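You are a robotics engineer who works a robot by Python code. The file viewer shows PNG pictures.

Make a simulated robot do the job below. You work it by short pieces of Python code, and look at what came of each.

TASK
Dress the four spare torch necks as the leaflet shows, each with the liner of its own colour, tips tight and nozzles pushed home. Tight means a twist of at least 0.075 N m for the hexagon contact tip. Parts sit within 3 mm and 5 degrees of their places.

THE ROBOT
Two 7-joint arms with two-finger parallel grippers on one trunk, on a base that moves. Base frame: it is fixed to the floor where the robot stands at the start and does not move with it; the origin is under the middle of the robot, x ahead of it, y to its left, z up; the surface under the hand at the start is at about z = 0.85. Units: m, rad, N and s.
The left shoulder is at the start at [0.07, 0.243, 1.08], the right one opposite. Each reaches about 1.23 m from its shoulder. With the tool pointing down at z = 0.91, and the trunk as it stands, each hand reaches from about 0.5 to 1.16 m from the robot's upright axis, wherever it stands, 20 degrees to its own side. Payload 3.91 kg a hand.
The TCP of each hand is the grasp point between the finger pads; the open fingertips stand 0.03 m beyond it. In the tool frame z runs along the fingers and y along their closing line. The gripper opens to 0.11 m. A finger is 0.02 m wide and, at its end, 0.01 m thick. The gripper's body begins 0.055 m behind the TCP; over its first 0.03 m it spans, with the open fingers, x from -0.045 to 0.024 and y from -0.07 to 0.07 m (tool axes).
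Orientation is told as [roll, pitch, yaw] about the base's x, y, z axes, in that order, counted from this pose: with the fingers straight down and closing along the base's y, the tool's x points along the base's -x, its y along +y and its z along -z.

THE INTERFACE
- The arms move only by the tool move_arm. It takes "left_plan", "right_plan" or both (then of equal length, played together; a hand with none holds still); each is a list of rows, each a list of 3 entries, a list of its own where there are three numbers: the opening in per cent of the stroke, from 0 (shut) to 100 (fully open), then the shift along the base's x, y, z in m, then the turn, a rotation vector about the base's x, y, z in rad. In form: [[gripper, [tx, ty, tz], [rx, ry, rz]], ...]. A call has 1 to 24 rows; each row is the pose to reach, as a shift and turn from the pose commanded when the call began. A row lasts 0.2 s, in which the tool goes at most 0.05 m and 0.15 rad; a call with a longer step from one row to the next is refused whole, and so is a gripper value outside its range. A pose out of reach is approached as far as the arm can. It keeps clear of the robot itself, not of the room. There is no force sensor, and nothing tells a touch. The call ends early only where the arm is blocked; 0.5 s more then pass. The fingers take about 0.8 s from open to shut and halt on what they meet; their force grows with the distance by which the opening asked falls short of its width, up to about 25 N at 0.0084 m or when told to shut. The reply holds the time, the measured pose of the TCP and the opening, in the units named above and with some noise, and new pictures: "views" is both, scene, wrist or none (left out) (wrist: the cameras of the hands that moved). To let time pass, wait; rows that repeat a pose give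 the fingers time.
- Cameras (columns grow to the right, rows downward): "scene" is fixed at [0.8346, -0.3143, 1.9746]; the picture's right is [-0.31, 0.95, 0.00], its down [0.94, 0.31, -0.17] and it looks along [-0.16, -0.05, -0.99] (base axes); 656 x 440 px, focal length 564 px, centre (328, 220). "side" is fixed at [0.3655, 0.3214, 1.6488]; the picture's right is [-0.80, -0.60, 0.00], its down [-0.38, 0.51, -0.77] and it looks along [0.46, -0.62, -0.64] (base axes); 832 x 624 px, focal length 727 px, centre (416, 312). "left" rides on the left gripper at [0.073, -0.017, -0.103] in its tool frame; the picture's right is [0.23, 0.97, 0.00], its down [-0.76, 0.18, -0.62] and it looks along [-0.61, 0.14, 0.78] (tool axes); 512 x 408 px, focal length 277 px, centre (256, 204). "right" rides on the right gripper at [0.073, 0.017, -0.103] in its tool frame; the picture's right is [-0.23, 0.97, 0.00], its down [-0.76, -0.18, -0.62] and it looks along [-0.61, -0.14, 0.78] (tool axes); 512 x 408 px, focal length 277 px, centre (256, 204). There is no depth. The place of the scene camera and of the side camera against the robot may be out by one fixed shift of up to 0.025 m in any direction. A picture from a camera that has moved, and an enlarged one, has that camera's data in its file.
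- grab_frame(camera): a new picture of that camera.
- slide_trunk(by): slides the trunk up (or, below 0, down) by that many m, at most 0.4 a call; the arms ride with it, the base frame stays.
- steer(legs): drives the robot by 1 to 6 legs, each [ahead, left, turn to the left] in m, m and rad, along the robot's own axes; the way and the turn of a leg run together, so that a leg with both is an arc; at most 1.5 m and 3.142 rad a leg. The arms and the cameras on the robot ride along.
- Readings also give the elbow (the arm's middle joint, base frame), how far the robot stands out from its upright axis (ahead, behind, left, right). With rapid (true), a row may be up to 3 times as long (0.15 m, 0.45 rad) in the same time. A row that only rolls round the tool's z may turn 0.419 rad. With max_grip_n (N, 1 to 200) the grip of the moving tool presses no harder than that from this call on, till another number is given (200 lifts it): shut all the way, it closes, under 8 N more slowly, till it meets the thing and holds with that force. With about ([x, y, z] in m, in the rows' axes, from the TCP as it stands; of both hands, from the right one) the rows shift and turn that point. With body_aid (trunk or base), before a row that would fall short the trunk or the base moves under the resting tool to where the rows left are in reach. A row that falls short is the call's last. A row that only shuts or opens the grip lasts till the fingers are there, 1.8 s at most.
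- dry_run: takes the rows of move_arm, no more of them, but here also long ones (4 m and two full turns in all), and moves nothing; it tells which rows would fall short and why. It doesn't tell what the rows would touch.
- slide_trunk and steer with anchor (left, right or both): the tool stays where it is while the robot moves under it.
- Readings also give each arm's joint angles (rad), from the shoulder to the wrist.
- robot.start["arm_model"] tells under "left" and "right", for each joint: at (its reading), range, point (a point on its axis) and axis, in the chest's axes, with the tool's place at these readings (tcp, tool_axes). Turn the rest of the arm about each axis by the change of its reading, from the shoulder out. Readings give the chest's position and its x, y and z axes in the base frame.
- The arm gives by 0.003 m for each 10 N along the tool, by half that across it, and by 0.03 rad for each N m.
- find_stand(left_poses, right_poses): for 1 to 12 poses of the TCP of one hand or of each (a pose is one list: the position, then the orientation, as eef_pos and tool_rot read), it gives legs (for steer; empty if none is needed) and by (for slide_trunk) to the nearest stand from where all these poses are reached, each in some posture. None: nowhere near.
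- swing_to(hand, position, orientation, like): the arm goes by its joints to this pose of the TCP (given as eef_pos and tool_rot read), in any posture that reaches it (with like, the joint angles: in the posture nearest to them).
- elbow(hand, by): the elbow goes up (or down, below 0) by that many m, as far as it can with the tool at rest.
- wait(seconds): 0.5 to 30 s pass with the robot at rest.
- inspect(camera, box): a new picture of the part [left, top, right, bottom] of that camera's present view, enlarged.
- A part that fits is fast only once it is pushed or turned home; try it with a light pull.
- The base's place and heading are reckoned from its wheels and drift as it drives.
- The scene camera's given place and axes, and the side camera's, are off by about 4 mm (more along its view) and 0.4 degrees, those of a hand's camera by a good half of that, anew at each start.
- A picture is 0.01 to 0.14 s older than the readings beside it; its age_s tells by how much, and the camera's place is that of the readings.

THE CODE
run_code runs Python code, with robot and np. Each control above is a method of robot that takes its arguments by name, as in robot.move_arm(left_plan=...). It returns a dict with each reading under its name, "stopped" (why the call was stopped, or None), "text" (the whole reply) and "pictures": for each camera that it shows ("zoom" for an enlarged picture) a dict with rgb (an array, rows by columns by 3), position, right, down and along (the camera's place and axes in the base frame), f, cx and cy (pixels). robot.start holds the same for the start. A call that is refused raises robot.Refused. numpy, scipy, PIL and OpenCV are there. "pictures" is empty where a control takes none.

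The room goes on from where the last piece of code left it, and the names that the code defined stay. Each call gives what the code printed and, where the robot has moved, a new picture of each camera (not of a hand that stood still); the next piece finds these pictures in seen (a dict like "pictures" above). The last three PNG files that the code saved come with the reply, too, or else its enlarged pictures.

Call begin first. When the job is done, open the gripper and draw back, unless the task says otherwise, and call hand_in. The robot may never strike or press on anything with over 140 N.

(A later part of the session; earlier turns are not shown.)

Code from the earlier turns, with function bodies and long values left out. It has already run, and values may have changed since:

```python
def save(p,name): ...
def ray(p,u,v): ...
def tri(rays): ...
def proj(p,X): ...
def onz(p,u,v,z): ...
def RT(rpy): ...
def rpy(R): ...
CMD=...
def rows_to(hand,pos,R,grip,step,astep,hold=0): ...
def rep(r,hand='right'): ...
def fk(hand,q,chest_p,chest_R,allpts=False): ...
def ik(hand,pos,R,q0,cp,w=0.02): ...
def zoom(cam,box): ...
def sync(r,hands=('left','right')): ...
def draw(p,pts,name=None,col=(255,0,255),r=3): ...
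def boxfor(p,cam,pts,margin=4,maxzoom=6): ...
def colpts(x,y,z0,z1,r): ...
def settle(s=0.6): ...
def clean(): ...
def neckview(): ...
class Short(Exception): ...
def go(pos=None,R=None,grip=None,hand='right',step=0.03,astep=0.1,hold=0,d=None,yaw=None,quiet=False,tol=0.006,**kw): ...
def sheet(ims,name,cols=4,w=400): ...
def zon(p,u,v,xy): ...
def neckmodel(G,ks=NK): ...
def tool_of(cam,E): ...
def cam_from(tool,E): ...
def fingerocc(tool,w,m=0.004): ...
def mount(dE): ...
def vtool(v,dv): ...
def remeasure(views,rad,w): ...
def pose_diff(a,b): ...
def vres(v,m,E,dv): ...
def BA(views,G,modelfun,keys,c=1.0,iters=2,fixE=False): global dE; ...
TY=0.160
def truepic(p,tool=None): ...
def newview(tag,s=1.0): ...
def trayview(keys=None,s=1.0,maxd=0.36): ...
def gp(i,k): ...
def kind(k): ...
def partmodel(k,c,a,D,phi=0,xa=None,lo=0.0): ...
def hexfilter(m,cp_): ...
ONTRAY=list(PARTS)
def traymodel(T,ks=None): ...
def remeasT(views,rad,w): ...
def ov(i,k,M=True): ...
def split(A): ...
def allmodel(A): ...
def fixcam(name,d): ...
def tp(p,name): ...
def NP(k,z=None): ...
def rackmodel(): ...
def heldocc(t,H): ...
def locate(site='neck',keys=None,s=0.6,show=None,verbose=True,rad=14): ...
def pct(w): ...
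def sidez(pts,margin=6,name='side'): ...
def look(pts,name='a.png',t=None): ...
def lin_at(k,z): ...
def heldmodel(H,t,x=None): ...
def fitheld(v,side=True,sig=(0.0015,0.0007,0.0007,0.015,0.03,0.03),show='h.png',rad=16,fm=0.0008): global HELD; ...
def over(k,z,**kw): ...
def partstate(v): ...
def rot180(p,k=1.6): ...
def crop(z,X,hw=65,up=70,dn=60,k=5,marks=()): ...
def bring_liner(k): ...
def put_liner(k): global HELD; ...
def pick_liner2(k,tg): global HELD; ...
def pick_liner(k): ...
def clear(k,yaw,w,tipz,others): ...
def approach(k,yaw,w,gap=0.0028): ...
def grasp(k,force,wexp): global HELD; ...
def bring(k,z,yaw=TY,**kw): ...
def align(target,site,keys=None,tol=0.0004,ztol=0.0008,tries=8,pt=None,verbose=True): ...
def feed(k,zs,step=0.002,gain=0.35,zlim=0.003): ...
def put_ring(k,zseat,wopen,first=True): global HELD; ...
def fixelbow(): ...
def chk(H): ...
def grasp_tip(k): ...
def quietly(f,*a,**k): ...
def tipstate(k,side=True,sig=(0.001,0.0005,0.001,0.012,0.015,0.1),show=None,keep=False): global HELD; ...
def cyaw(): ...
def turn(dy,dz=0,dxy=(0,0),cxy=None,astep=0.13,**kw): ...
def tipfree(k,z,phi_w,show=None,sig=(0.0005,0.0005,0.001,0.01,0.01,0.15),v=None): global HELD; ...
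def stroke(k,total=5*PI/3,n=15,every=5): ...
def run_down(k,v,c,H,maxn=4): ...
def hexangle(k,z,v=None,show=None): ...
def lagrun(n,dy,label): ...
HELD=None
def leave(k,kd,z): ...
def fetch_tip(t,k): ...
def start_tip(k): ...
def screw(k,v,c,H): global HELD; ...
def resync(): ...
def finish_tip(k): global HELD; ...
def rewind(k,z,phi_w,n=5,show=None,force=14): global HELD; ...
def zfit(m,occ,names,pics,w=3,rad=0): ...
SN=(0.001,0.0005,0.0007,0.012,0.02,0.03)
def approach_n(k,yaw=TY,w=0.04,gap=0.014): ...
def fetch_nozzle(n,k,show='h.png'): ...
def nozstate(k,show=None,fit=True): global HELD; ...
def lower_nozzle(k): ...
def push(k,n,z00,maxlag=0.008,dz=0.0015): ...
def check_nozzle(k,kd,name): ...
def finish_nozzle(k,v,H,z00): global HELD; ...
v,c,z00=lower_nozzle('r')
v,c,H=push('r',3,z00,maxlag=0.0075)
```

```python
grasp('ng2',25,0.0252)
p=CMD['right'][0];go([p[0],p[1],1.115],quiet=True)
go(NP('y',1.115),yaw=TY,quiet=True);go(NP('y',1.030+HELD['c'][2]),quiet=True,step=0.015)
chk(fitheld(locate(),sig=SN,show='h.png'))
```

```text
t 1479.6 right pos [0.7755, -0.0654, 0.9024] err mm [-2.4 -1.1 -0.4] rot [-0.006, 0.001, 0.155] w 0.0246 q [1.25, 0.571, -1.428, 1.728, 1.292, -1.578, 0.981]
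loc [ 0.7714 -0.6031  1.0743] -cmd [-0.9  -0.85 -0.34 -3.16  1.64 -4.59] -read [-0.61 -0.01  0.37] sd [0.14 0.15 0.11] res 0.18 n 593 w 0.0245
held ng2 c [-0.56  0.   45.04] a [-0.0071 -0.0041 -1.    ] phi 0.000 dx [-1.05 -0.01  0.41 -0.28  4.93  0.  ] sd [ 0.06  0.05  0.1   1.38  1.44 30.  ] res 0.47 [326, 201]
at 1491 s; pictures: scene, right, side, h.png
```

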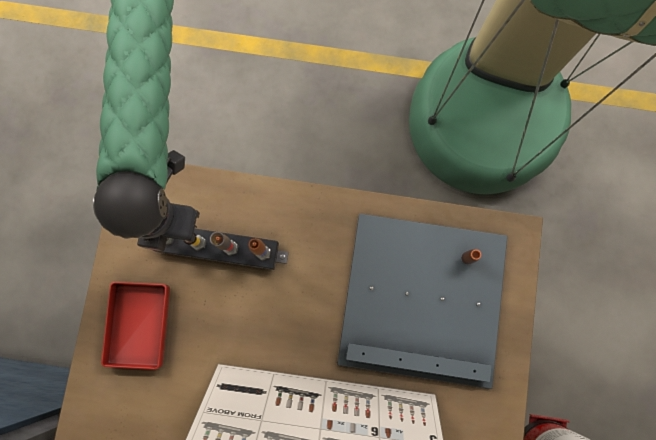

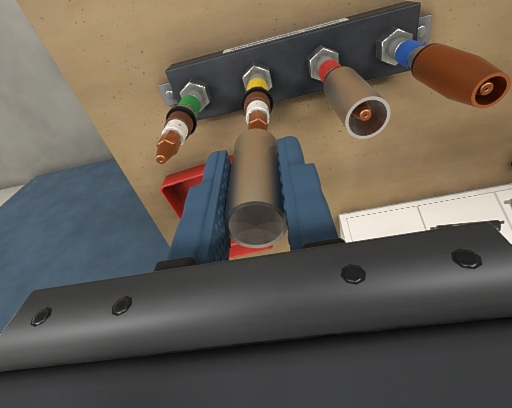

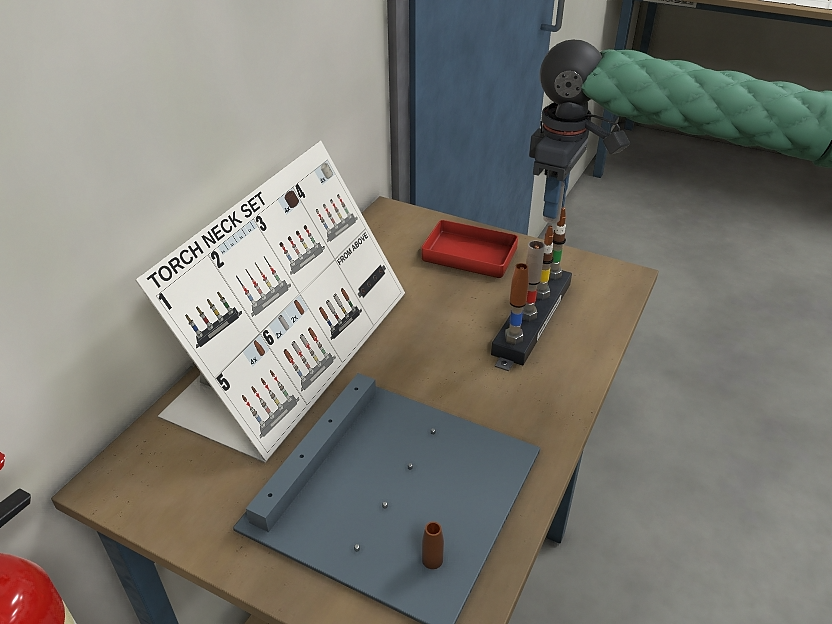

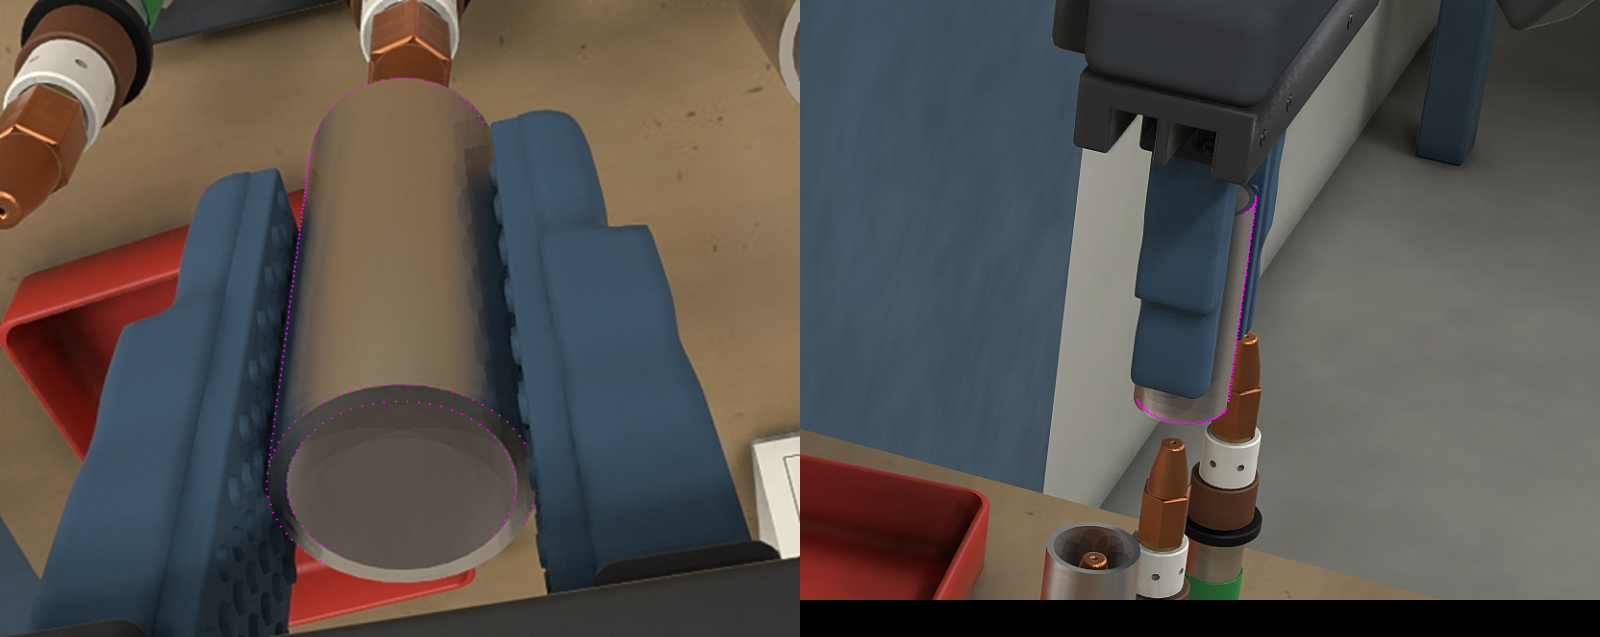

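```python
v,c,z00=lower_nozzle('y');print(z00)
```

```text
resync mm [-0.3 -0.8 -0.6]
  align [[-0.27, 0.09, -0.28]] res 0.21 sd [0.14 0.14 0.11]
  align [[-0.45, -0.5, 0.33]] res 0.20 sd [0.11 0.11 0.1 ]
  align [[-0.72, -0.09, 0.84], [-0.63, -0.14, 0.75], [-0.67, -0.06, 0.31], [-0.63, -0.1, 0.27], [-0.64, -0.1, 0.27], [-0.64, -0.1, 0.27], [-0.63, -0.09, 0.27], [-0.53, -0.09, 0.23], [-0.53, -0.09, 0.23], [-0.52, -0.09, 0.23]] res 0.22 sd [0.1  0.1  0.09]
base over collar [-0.47 -0.14 17.57] tilt [0.015 0.001] in hand [-0.58 -0.06 45.05] tool-cmd [-2.9 -0.8  0.9 -2.9  7.7 -4.4] w 0.0245 res 0.22
base over collar [-0.45 -0.15 15.25] tilt [0.021 0.004] in hand [-0.32 -0.11 45.1 ] tool-cmd [-2.8 -0.7  0.6 -3.1  7.2 -4.5] w 0.0245 res 0.22
base over collar [-0.49 -0.17 13.46] tilt [0.026 0.004] in hand [-0.15 -0.13 45.09] tool-cmd [-2.8 -0.8  0.8 -3.   7.6 -4.6] w 0.0245 res 0.23
base over collar [-0.55 -0.21 12.06] tilt [0.023 0.004] in hand [-0.12 -0.13 45.05] tool-cmd [-3.1 -0.9  1.4 -2.1  4.5 -4.1] w 0.0245 res 0.24
base over collar [-0.59 -0.18 11.27] tilt [0.021 0.005] in hand [-0.11 -0.12 45.04] tool-cmd [-3.4 -0.9  2.6 -3.2  2.8 -4.6] w 0.0245 res 0.20
PROBLEM None 0.0061597948320816 0.005914810091343621
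time: 1513.0
left_eef_pos: [0.7581, 0.4215, 1.3331]
left_tool_rot: [0.002, 0.002, 0.0]
left_gripper_width: 0.1101
left_joint angles: [1.934, 1.033, -1.531, 1.667, 1.794, -1.895, 0.675]
left_elbow: [0.3585, 0.686, 1.3605]
right_eef_pos: [0.7703, -0.6017, 1.01]
right_tool_rot: [-0.001, 0.005, 0.157]
right_gripper_width: 0.0245
right_joint angles: [1.316, 1.223, -1.316, 1.588, 1.482, -1.588, 0.197]
right_elbow: [0.2838, -0.7386, 1.201]
right joints allow a turn about the tool's z of: [2.793, -3.142]
trunk travel left (down, up): [-0.696, 0.244]
robot x, y, heading: [-0.0028, -0.0021, 0.001]
stands out: [0.823, 0.27, 0.771, 0.82]
chest position: [0.0093, -0.0005, 1.2467]
chest axes: [[1.0, -0.0002, -0.0072], [0.0002, 1.0, 0.0005], [0.0072, -0.0005, 1.0]]
Traceback (most recent call last):
  File "code83", line 1, in <module>
    v,c,z00=lower_nozzle('y');print(z00)
            ~~~~~~~~~~~~^^^^^
  File "code73", line 20, in lower_nozzle
    e=c-NP(k);go(d=[-0.3*e[0],-0.3*e[1],-0.002],step=0.001,quiet=True);v,c,H=nozstate(k)
              ~~^^^^^^^^^^^^^^^^^^^^^^^^^^^^^^^^^^^^^^^^^^^^^^^^^^^^^^
  File "code13", line 24, in go
    raise Short()
Short
at 1513 s; pictures: scene, right, side, 4955_zoom.png, 4956_zoom.png, 4957_zoom.png
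```

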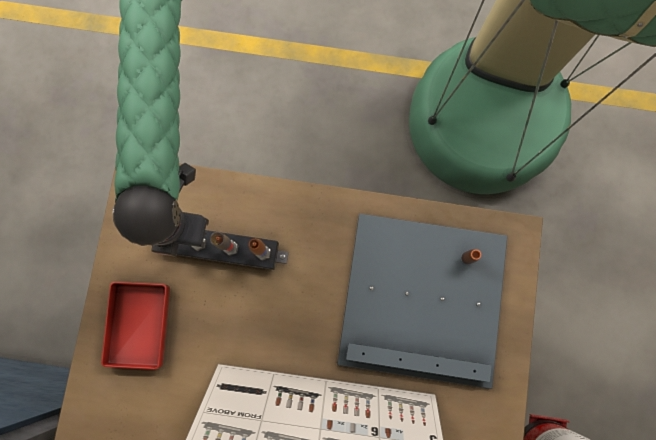

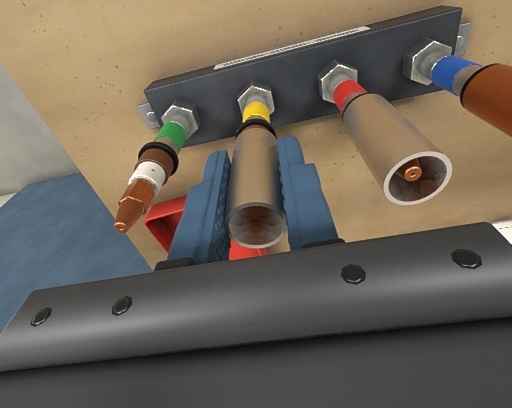

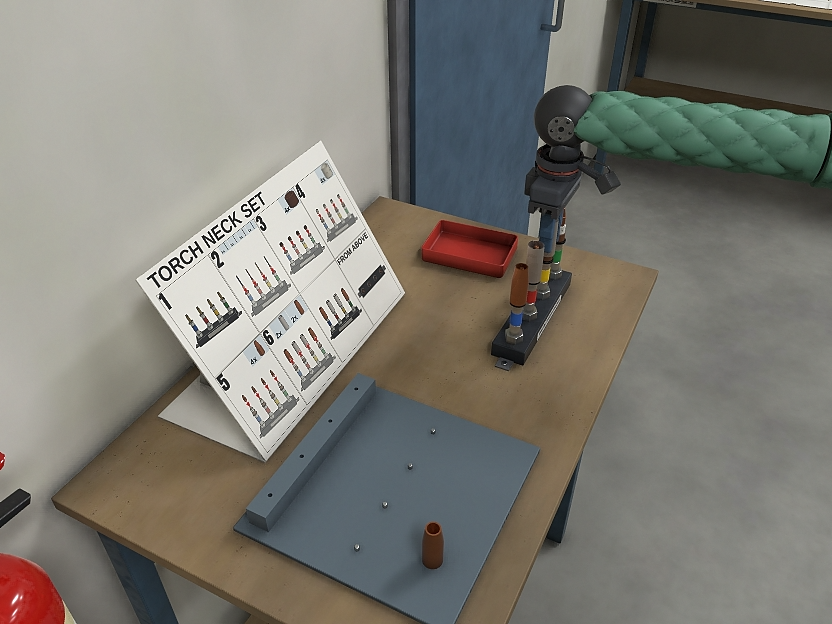

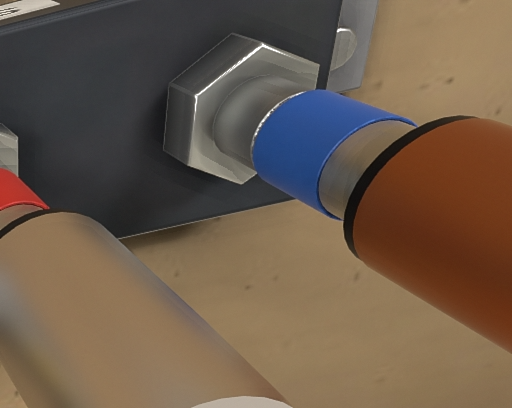

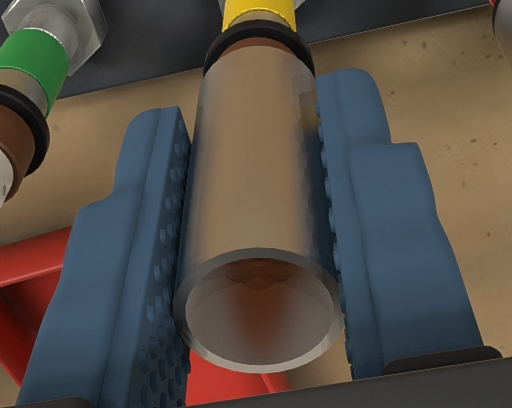

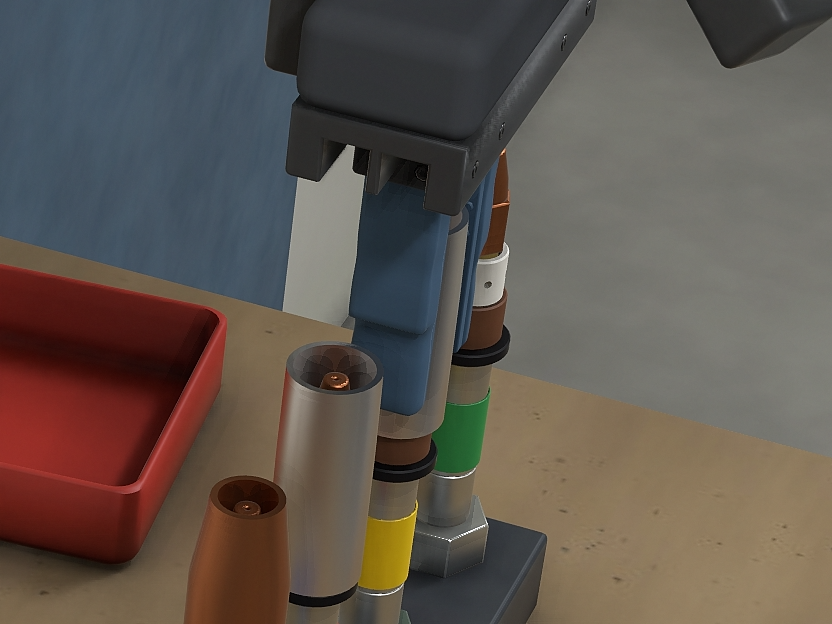

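```python
v,c,H=nozstate('y')
go(d=[-0.002,-0.0003,0],step=0.001,quiet=True,tol=0.013)
z00=0.0009
v,c,H=push('y',4,z00,maxlag=0.0085)
```

```text
base over collar [-0.57 -0.24 10.55] tilt [0.03  0.006] in hand [ 0.05 -0.16 45.14] tool-cmd [-3.3 -0.9  4.  -3.4  5.6 -4.5] w 0.0245 res 0.23
base over collar [-0.62 -0.17 10.45] tilt [0.023 0.009] in hand [ 0.15 -0.15 45.02] tool-cmd [-1.6 -0.4  3.7 -5.8 -1.7 -4.9] w 0.0245 res 0.22
base over collar [-0.64 -0.18 10.14] tilt [0.023 0.007] in hand [ 0.15 -0.15 45.02] tool-cmd [-1.5 -0.5  4.9 -3.7 -2.2 -4.6] w 0.0245 res 0.21
base over collar [-0.62 -0.21  9.67] tilt [0.023 0.007] in hand [ 0.13 -0.16 45.08] tool-cmd [-1.5 -0.5  6.  -3.8 -2.6 -4.7] w 0.0245 res 0.22
base over collar [-0.62 -0.21  9.22] tilt [0.022 0.008] in hand [ 0.13 -0.17 45.08] tool-cmd [-1.5 -0.5  7.1 -4.1 -3.  -4.8] w 0.0245 res 0.24
base over collar [-0.69 -0.23  5.49] tilt [0.023 0.006] in hand [ 0.15 -0.14 45.09] tool-cmd [-1.5 -0.5  4.8 -3.1 -2.4 -4.4] w 0.0245 res 0.23
at 1520 s; pictures: scene, right, side, 5010_zoom.png, 5011_zoom.png, 5012_zoom.png
```

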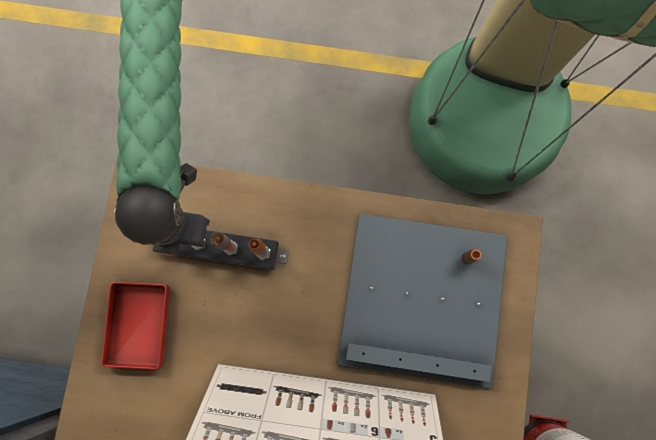

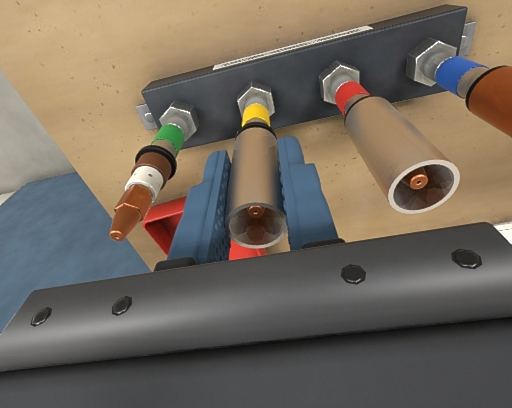

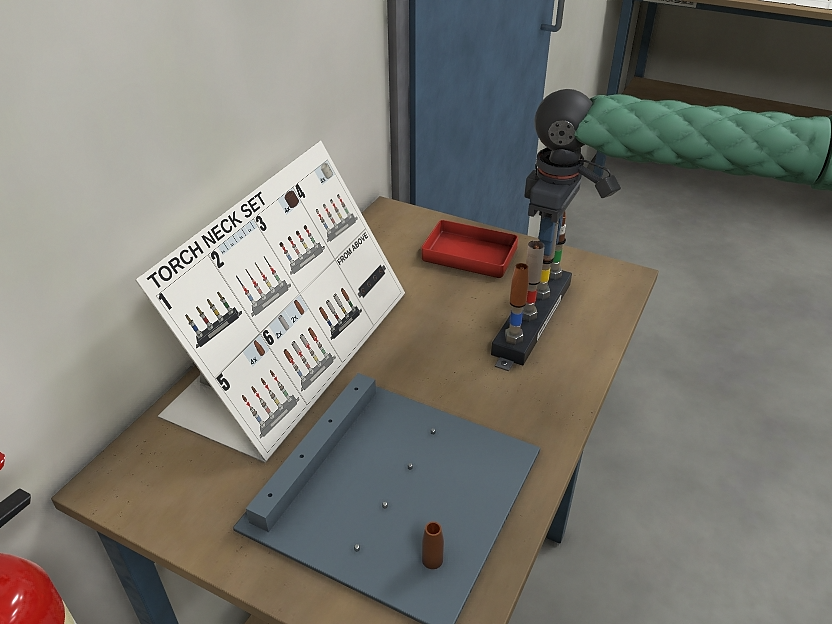

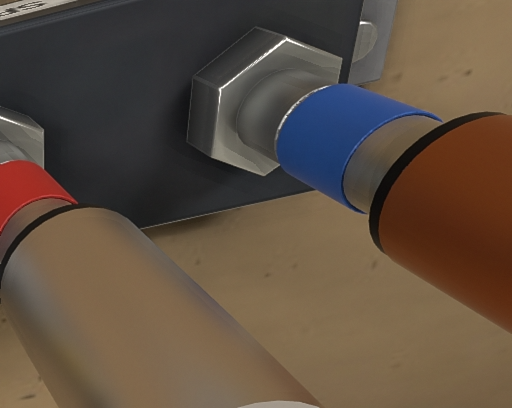

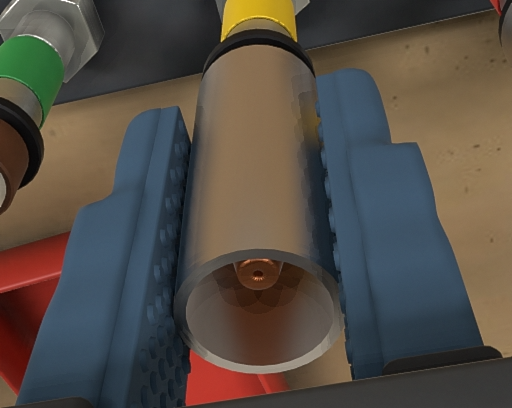

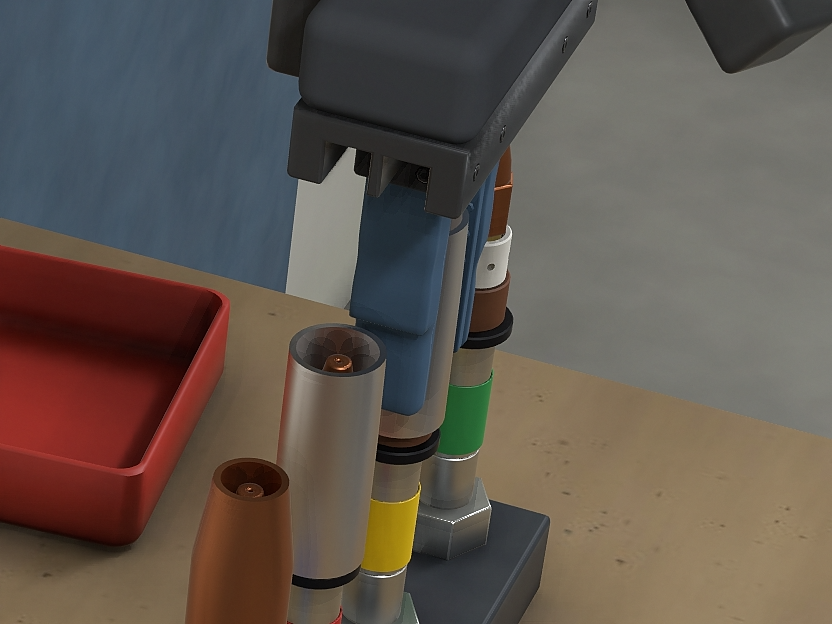

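```python
v,c,H=push('y',8,z00,maxlag=0.0075)
```

```text
base over collar [-0.7  -0.23  5.46] tilt [0.024 0.006] in hand [ 0.16 -0.15 45.11] tool-cmd [-1.5 -0.5  4.8 -3.  -2.4 -4.4] w 0.0245 res 0.23
base over collar [-0.7  -0.24  3.67] tilt [0.023 0.006] in hand [ 0.12 -0.15 45.1 ] tool-cmd [-1.6 -0.6  4.5 -3.1 -2.9 -4.6] w 0.0245 res 0.25
base over collar [-0.69 -0.25  2.72] tilt [0.022 0.007] in hand [ 0.1  -0.17 45.1 ] tool-cmd [-1.6 -0.6  5.1 -3.2 -2.8 -4.7] w 0.0245 res 0.23
base over collar [-0.71 -0.26  1.36] tilt [0.023 0.006] in hand [ 0.11 -0.18 45.14] tool-cmd [-1.6 -0.6  5.3 -2.9 -3.1 -4.6] w 0.0245 res 0.24
base over collar [-0.72 -0.28  0.11] tilt [0.023 0.005] in hand [ 0.14 -0.17 45.11] tool-cmd [-1.6 -0.8  5.5 -1.2 -2.6 -4.2] w 0.0245 res 0.23
base over collar [-0.7  -0.28  0.09] tilt [0.021 0.005] in hand [ 0.14 -0.18 45.1 ] tool-cmd [-1.7 -0.8  7.  -1.7 -4.6 -4.5] w 0.0245 res 0.25
base over collar [-0.69 -0.27  0.12] tilt [0.02  0.006] in hand [ 0.15 -0.17 45.06] tool-cmd [-1.7 -0.9  8.4 -1.9 -5.3 -4.5] w 0.0245 res 0.24
at 1527 s; pictures: scene, right, side, 5073_zoom.png, 5074_zoom.png, 5075_zoom.png
```

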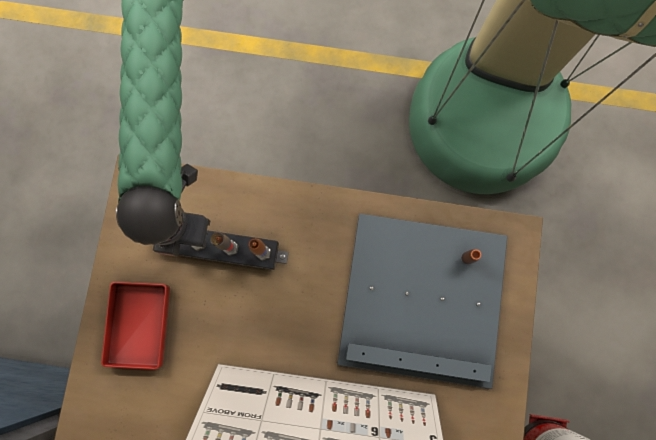

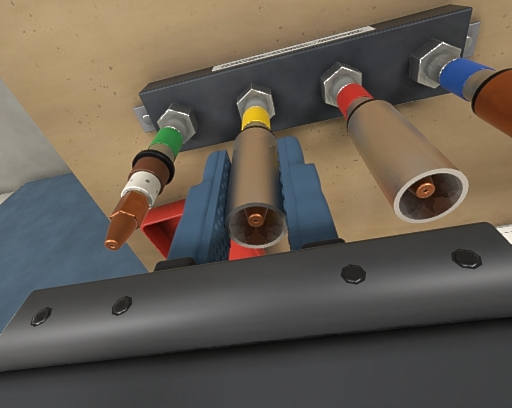

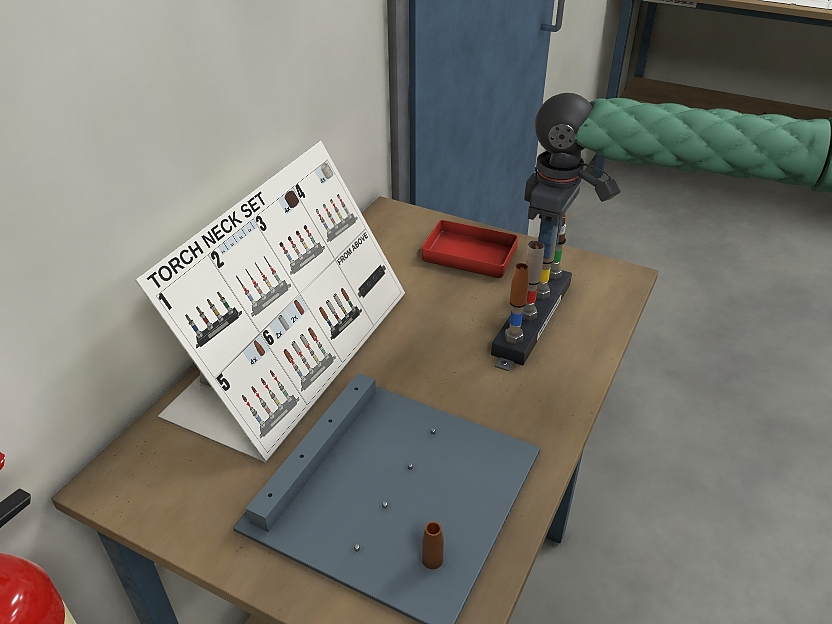

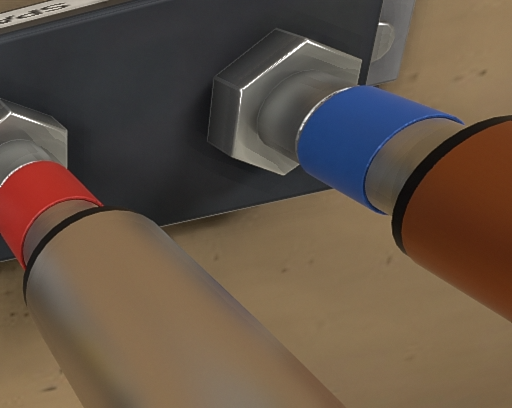

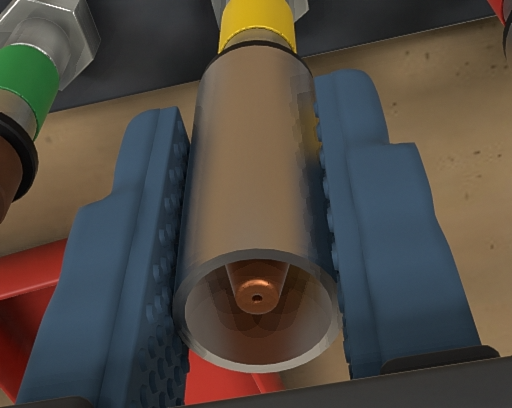

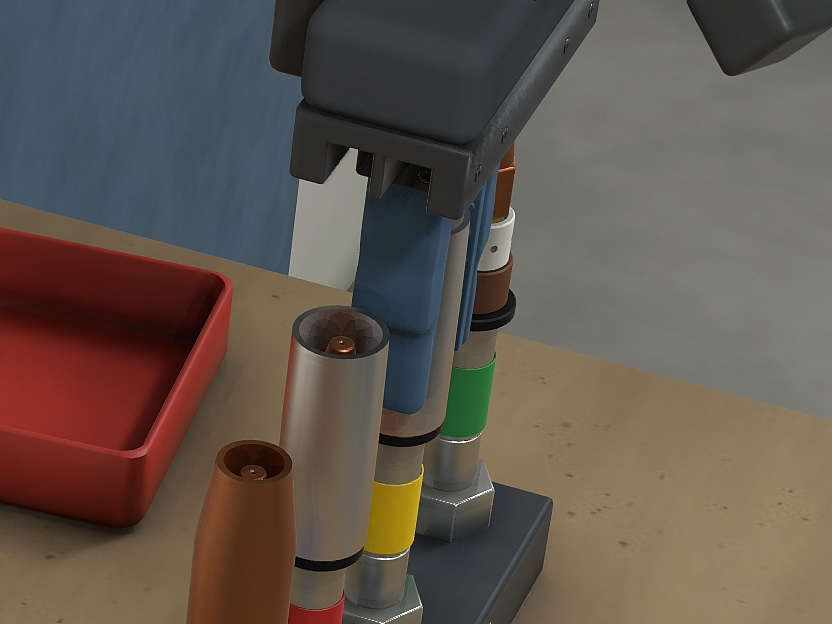

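```python
v,c,H=push('y',1,z00,maxlag=0.009)
finish_nozzle('y',v,H,z00)
```

```text
base over collar [-0.69 -0.27  0.12] tilt [0.02  0.006] in hand [ 0.15 -0.17 45.07] tool-cmd [-1.7 -0.9  8.4 -1.9 -5.3 -4.5] w 0.0245 res 0.23
base over collar [-0.68 -0.28  0.05] tilt [0.018 0.007] in hand [ 0.12 -0.2  45.11] tool-cmd [-1.9 -0.9  9.9 -2.9 -7.2 -4.9] w 0.0245 res 0.26
unloaded
base over collar [-0.69 -0.26  0.12] tilt [0.018 0.005] in hand [ 0.12 -0.18 45.03] tool-cmd [-0.7 -0.4  0.9 -1.6 -6.1 -4.6] w 0.0245 res 0.24
light pull
base over collar [-0.7  -0.26  0.11] tilt [0.019 0.005] in hand [ 0.08 -0.2  45.08] tool-cmd [-0.7 -0.4 -1.1 -0.7 -5.2 -4.3] w 0.0245 res 0.23
pressed again
base over collar [-0.69 -0.26  0.08] tilt [0.017 0.005] in hand [ 0.08 -0.2  45.07] tool-cmd [-0.8 -0.4  4.9 -1.2 -7.  -4.1] w 0.0245 res 0.23
resync mm [-1.1 -0.5 -0. ]
resync mm [-1.1 -0.1 -0.2]
y nozzle top vs seat mm 0.27
at 1540 s; pictures: scene, right, side, b.png
```

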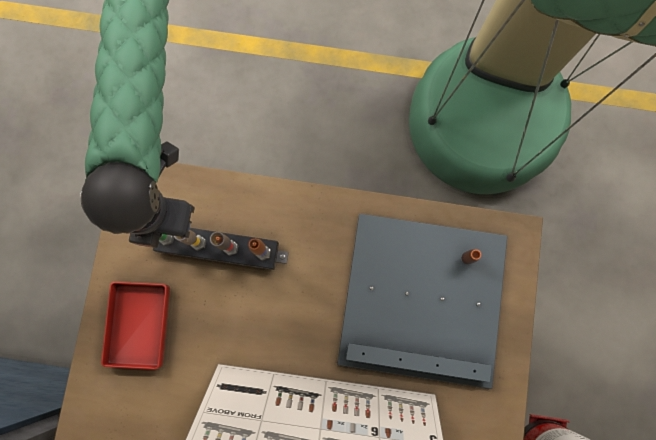

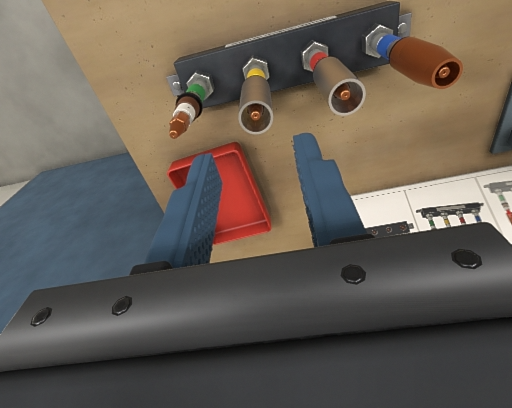

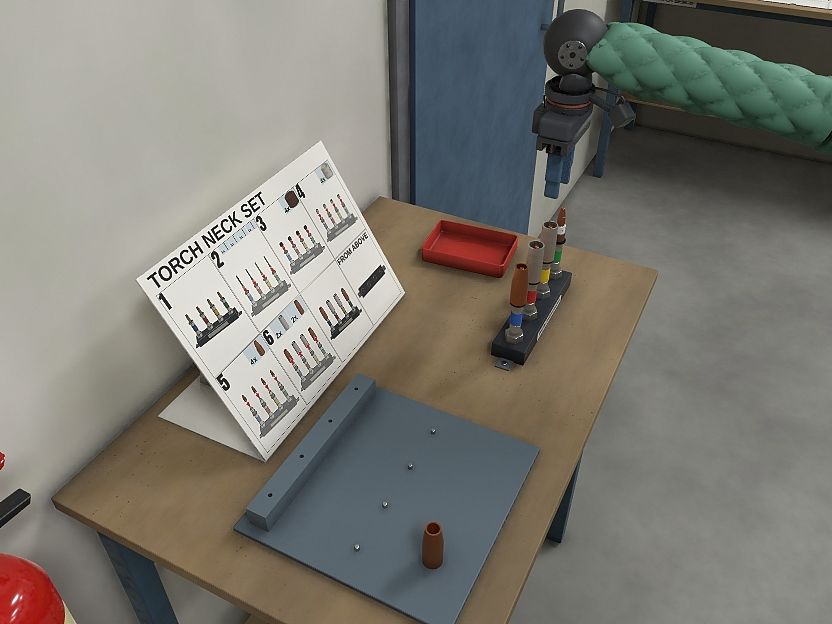

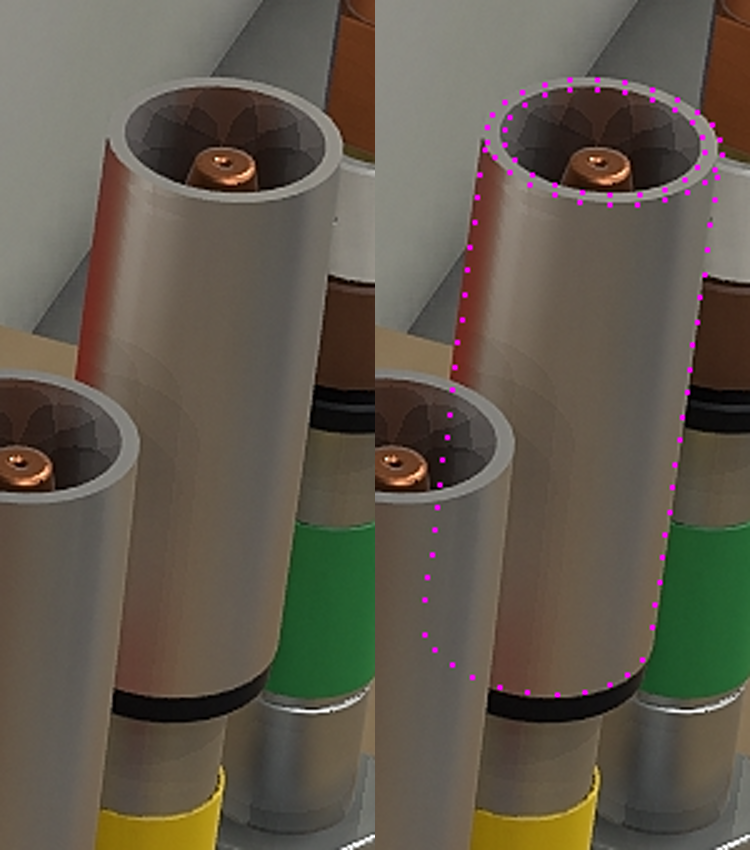

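```python
approach_n('nc2')
```

```text
align [[0.8, -0.62, 0.04]] res 0.13 sd [0.18 0.08 0.29]
  align [[1.51, -0.56, 0.53], [0.6, -0.31, -0.71], [1.06, -0.75, -0.06], [1.0, -0.71, -0.04], [0.11, 0.06, 0.39]] res 0.17 sd [0.14 0.03 0.18]
at 1554 s; pictures: scene, right, side, 5150_zoom.png, 5154_zoom.png, 5158_zoom.png
```

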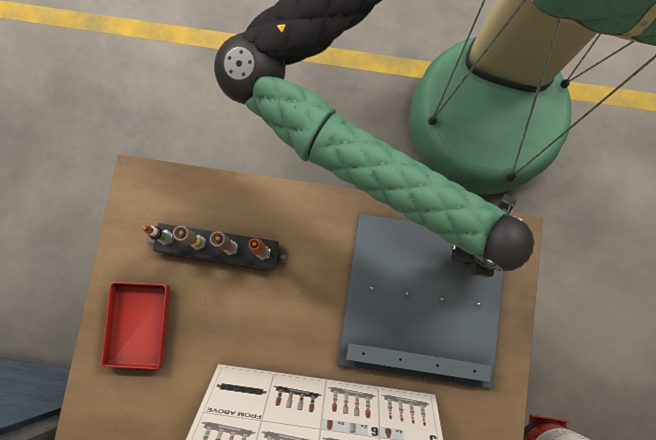

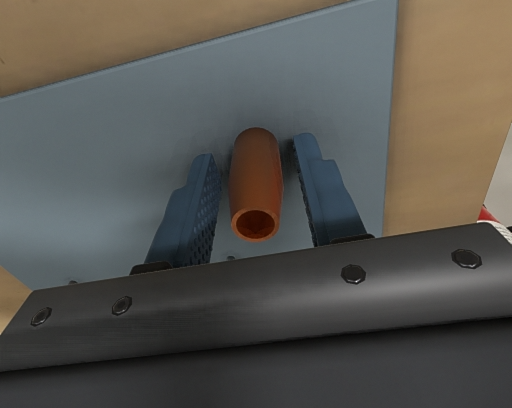

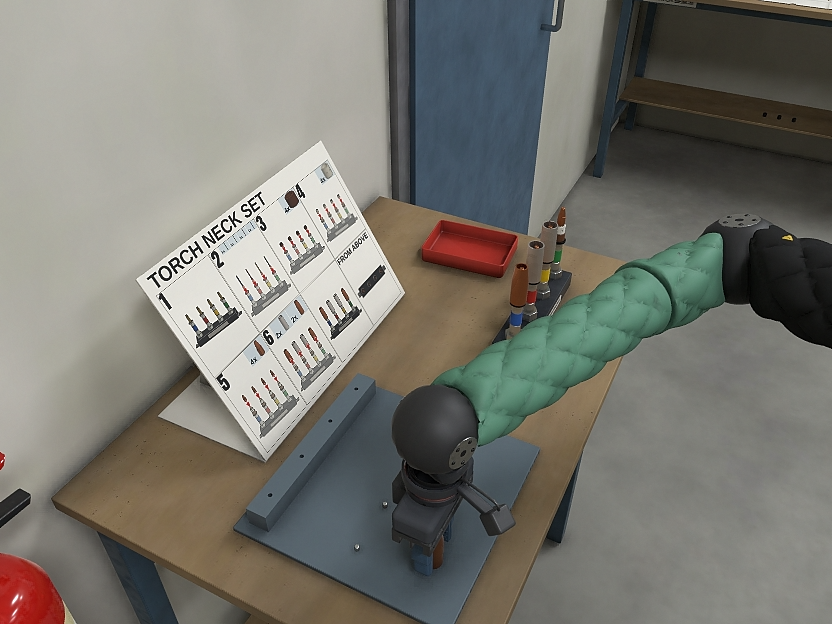

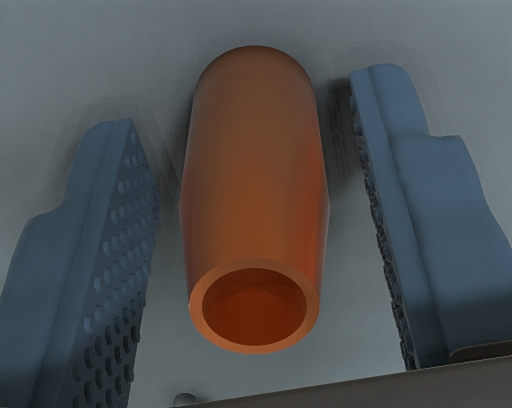

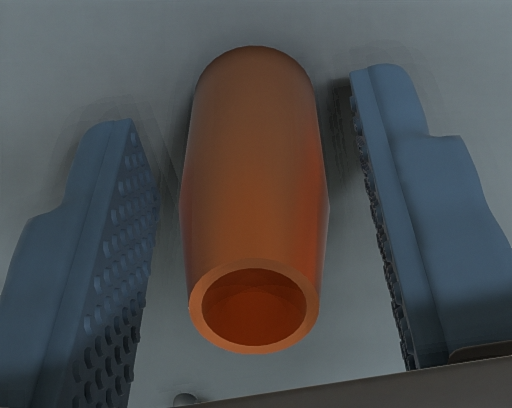

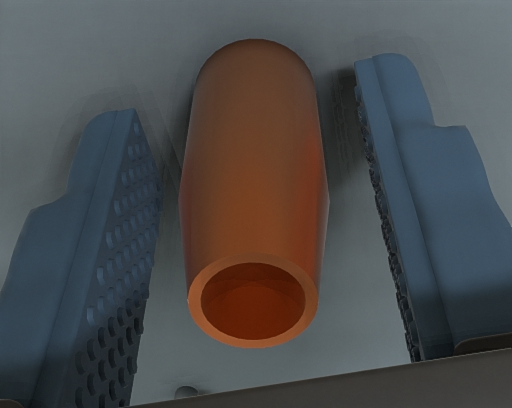

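```python
grasp('nc2',25,0.0252)
p=CMD['right'][0];go([p[0],p[1],1.115],quiet=True)
go(NP('g',1.115),yaw=TY,quiet=True);go(NP('g',1.030+HELD['c'][2]),quiet=True,step=0.015)
chk(fitheld(locate(),sig=SN,show='h.png'))
```

```text
t 1556.8 right pos [0.6346, -0.0899, 0.9025] err mm [ 0.9 -0.8  0. ] rot [-0.005, 0.006, 0.154] w 0.0249 q [1.183, 0.712, -1.442, 2.068, 1.25, -1.599, 1.176]
loc [ 0.7819 -0.6663  1.0741] -cmd [-0.68 -0.96 -0.33 -0.06 -1.18 -3.9 ] -read [-0.83  0.09  0.56] sd [0.15 0.13 0.15] res 0.23 n 555 w 0.0248
held nc2 c [ 0.19 -0.11 44.51] a [-0.001   0.0014 -1.    ] phi 0.000 dx [0.08 0.04 0.13 6.12 2.58 0.  ] sd [ 0.05  0.04  0.08  1.13  1.35 30.  ] res 0.30 [409, 184]
at 1568 s; pictures: scene, right, side, h.png
```

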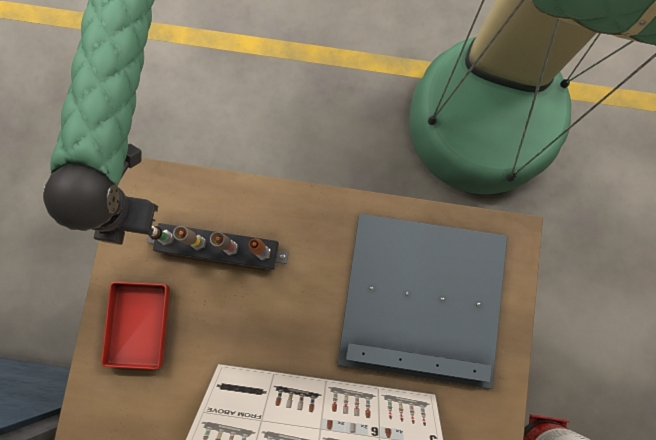

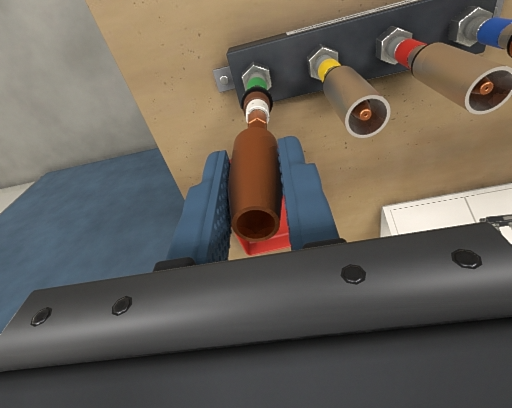

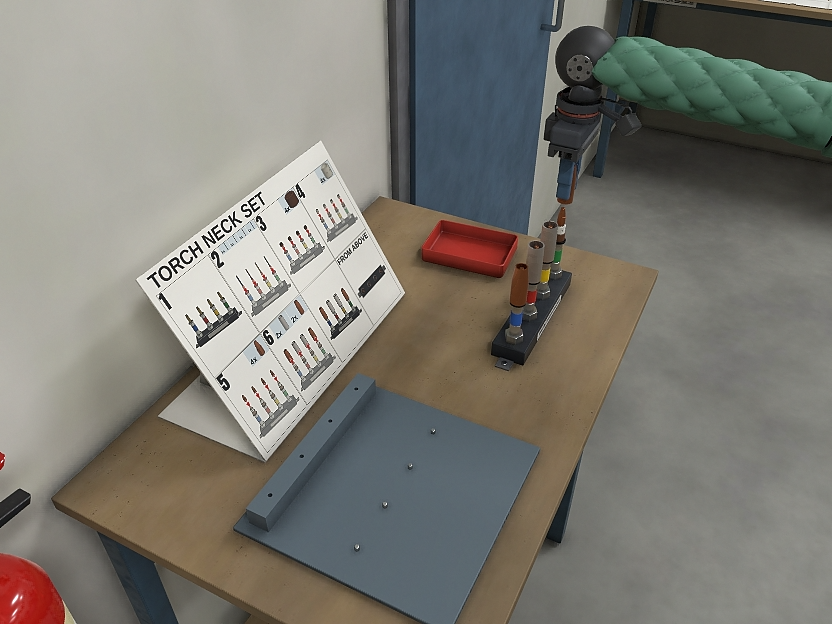

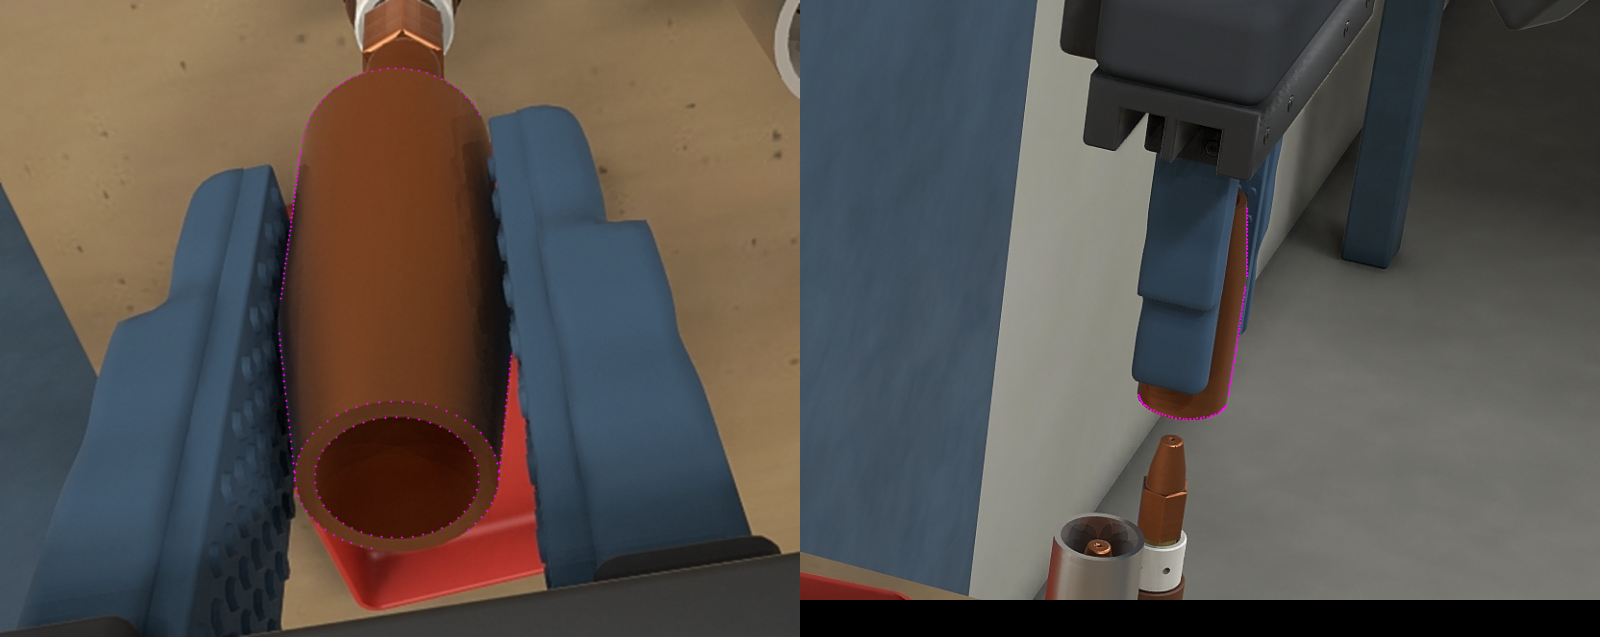

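```python
def lower_nozzle2(k):
    resync()
    v=locate(verbose=False)
    v=over(k,1.020,ztol=0.002,tol=0.001,tries=4)
    e=partstate(v)[0]-NP(k);go(d=[-0.4*e[0],-0.4*e[1],-0.030],step=0.006,quiet=True)
    v=align(NP(k,0.990),'neck',pt=HELD['c'],tol=0.0008,ztol=0.002,tries=4)
    go(d=[0,0,-0.018],step=0.004,quiet=True)
    v=align(NP(k,0.972),'neck',pt=HELD['c'],tol=0.0008,ztol=0.0012,tries=3)
    v,c,H=nozstate(k);z00=v['tool'][0][2]-CMD['right'][0][2]
    for i in range(12):
        e=c-NP(k);go(d=[-0.2*e[0],-0.2*e[1],-0.002],step=0.001,quiet=True,tol=0.01);v,c,H=nozstate(k)
        if v['tool'][0][2]-CMD['right'][0][2]-z00>0.002: break
    return v,c,z00
v,c,z00=lower_nozzle2('g');print(z00)
```

```text
resync mm [ 0.1 -0.9 -0.9]
  align [[0.18, -0.69, -0.32]] res 0.23 sd [0.15 0.12 0.16]
  align [[0.59, -0.26, -0.27]] res 0.20 sd [0.13 0.11 0.15]
  align [[-0.22, -0.02, 1.1]] res 0.18 sd [0.12 0.11 0.15]
base over collar [-0.3   0.01 18.56] tilt [-0.001 -0.001] in hand [ 0.26 -0.06 44.4 ] tool-cmd [-0.5 -0.8  0.9  1.5 -1.2 -3.6] w 0.0248 res 0.17
base over collar [-0.23 -0.01 17.78] tilt [ 0.004 -0.002] in hand [ 0.29 -0.01 44.37] tool-cmd [-0.3 -0.9  2.1  2.2  3.  -3.9] w 0.0248 res 0.17
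base over collar [-0.26  0.04 15.33] tilt [ 0.007 -0.001] in hand [ 0.36 -0.   44.46] tool-cmd [-0.3 -0.7  1.8 -0.1  2.  -4.3] w 0.0248 res 0.19
base over collar [-0.29  0.04 12.83] tilt [ 0.006 -0.001] in hand [ 0.41  0.   44.38] tool-cmd [-0.3 -0.7  1.2 -0.3  1.7 -4.2] w 0.0248 res 0.20
base over collar [-0.33  0.06 11.78] tilt [ 0.006 -0.   ] in hand [ 0.41  0.   44.4 ] tool-cmd [-0.5 -0.7  2.2 -0.6  1.4 -4.4] w 0.0248 res 0.18
base over collar [-0.31  0.04 10.98] tilt [0.012 0.001] in hand [ 0.66  0.02 44.35] tool-cmd [-0.2 -0.7  3.3 -0.9  1.9 -4.7] w 0.0248 res 0.20
0.000943468315079965
at 1582 s; pictures: scene, right, side, 5249_zoom.png, 5250_zoom.png, 5251_zoom.png
```

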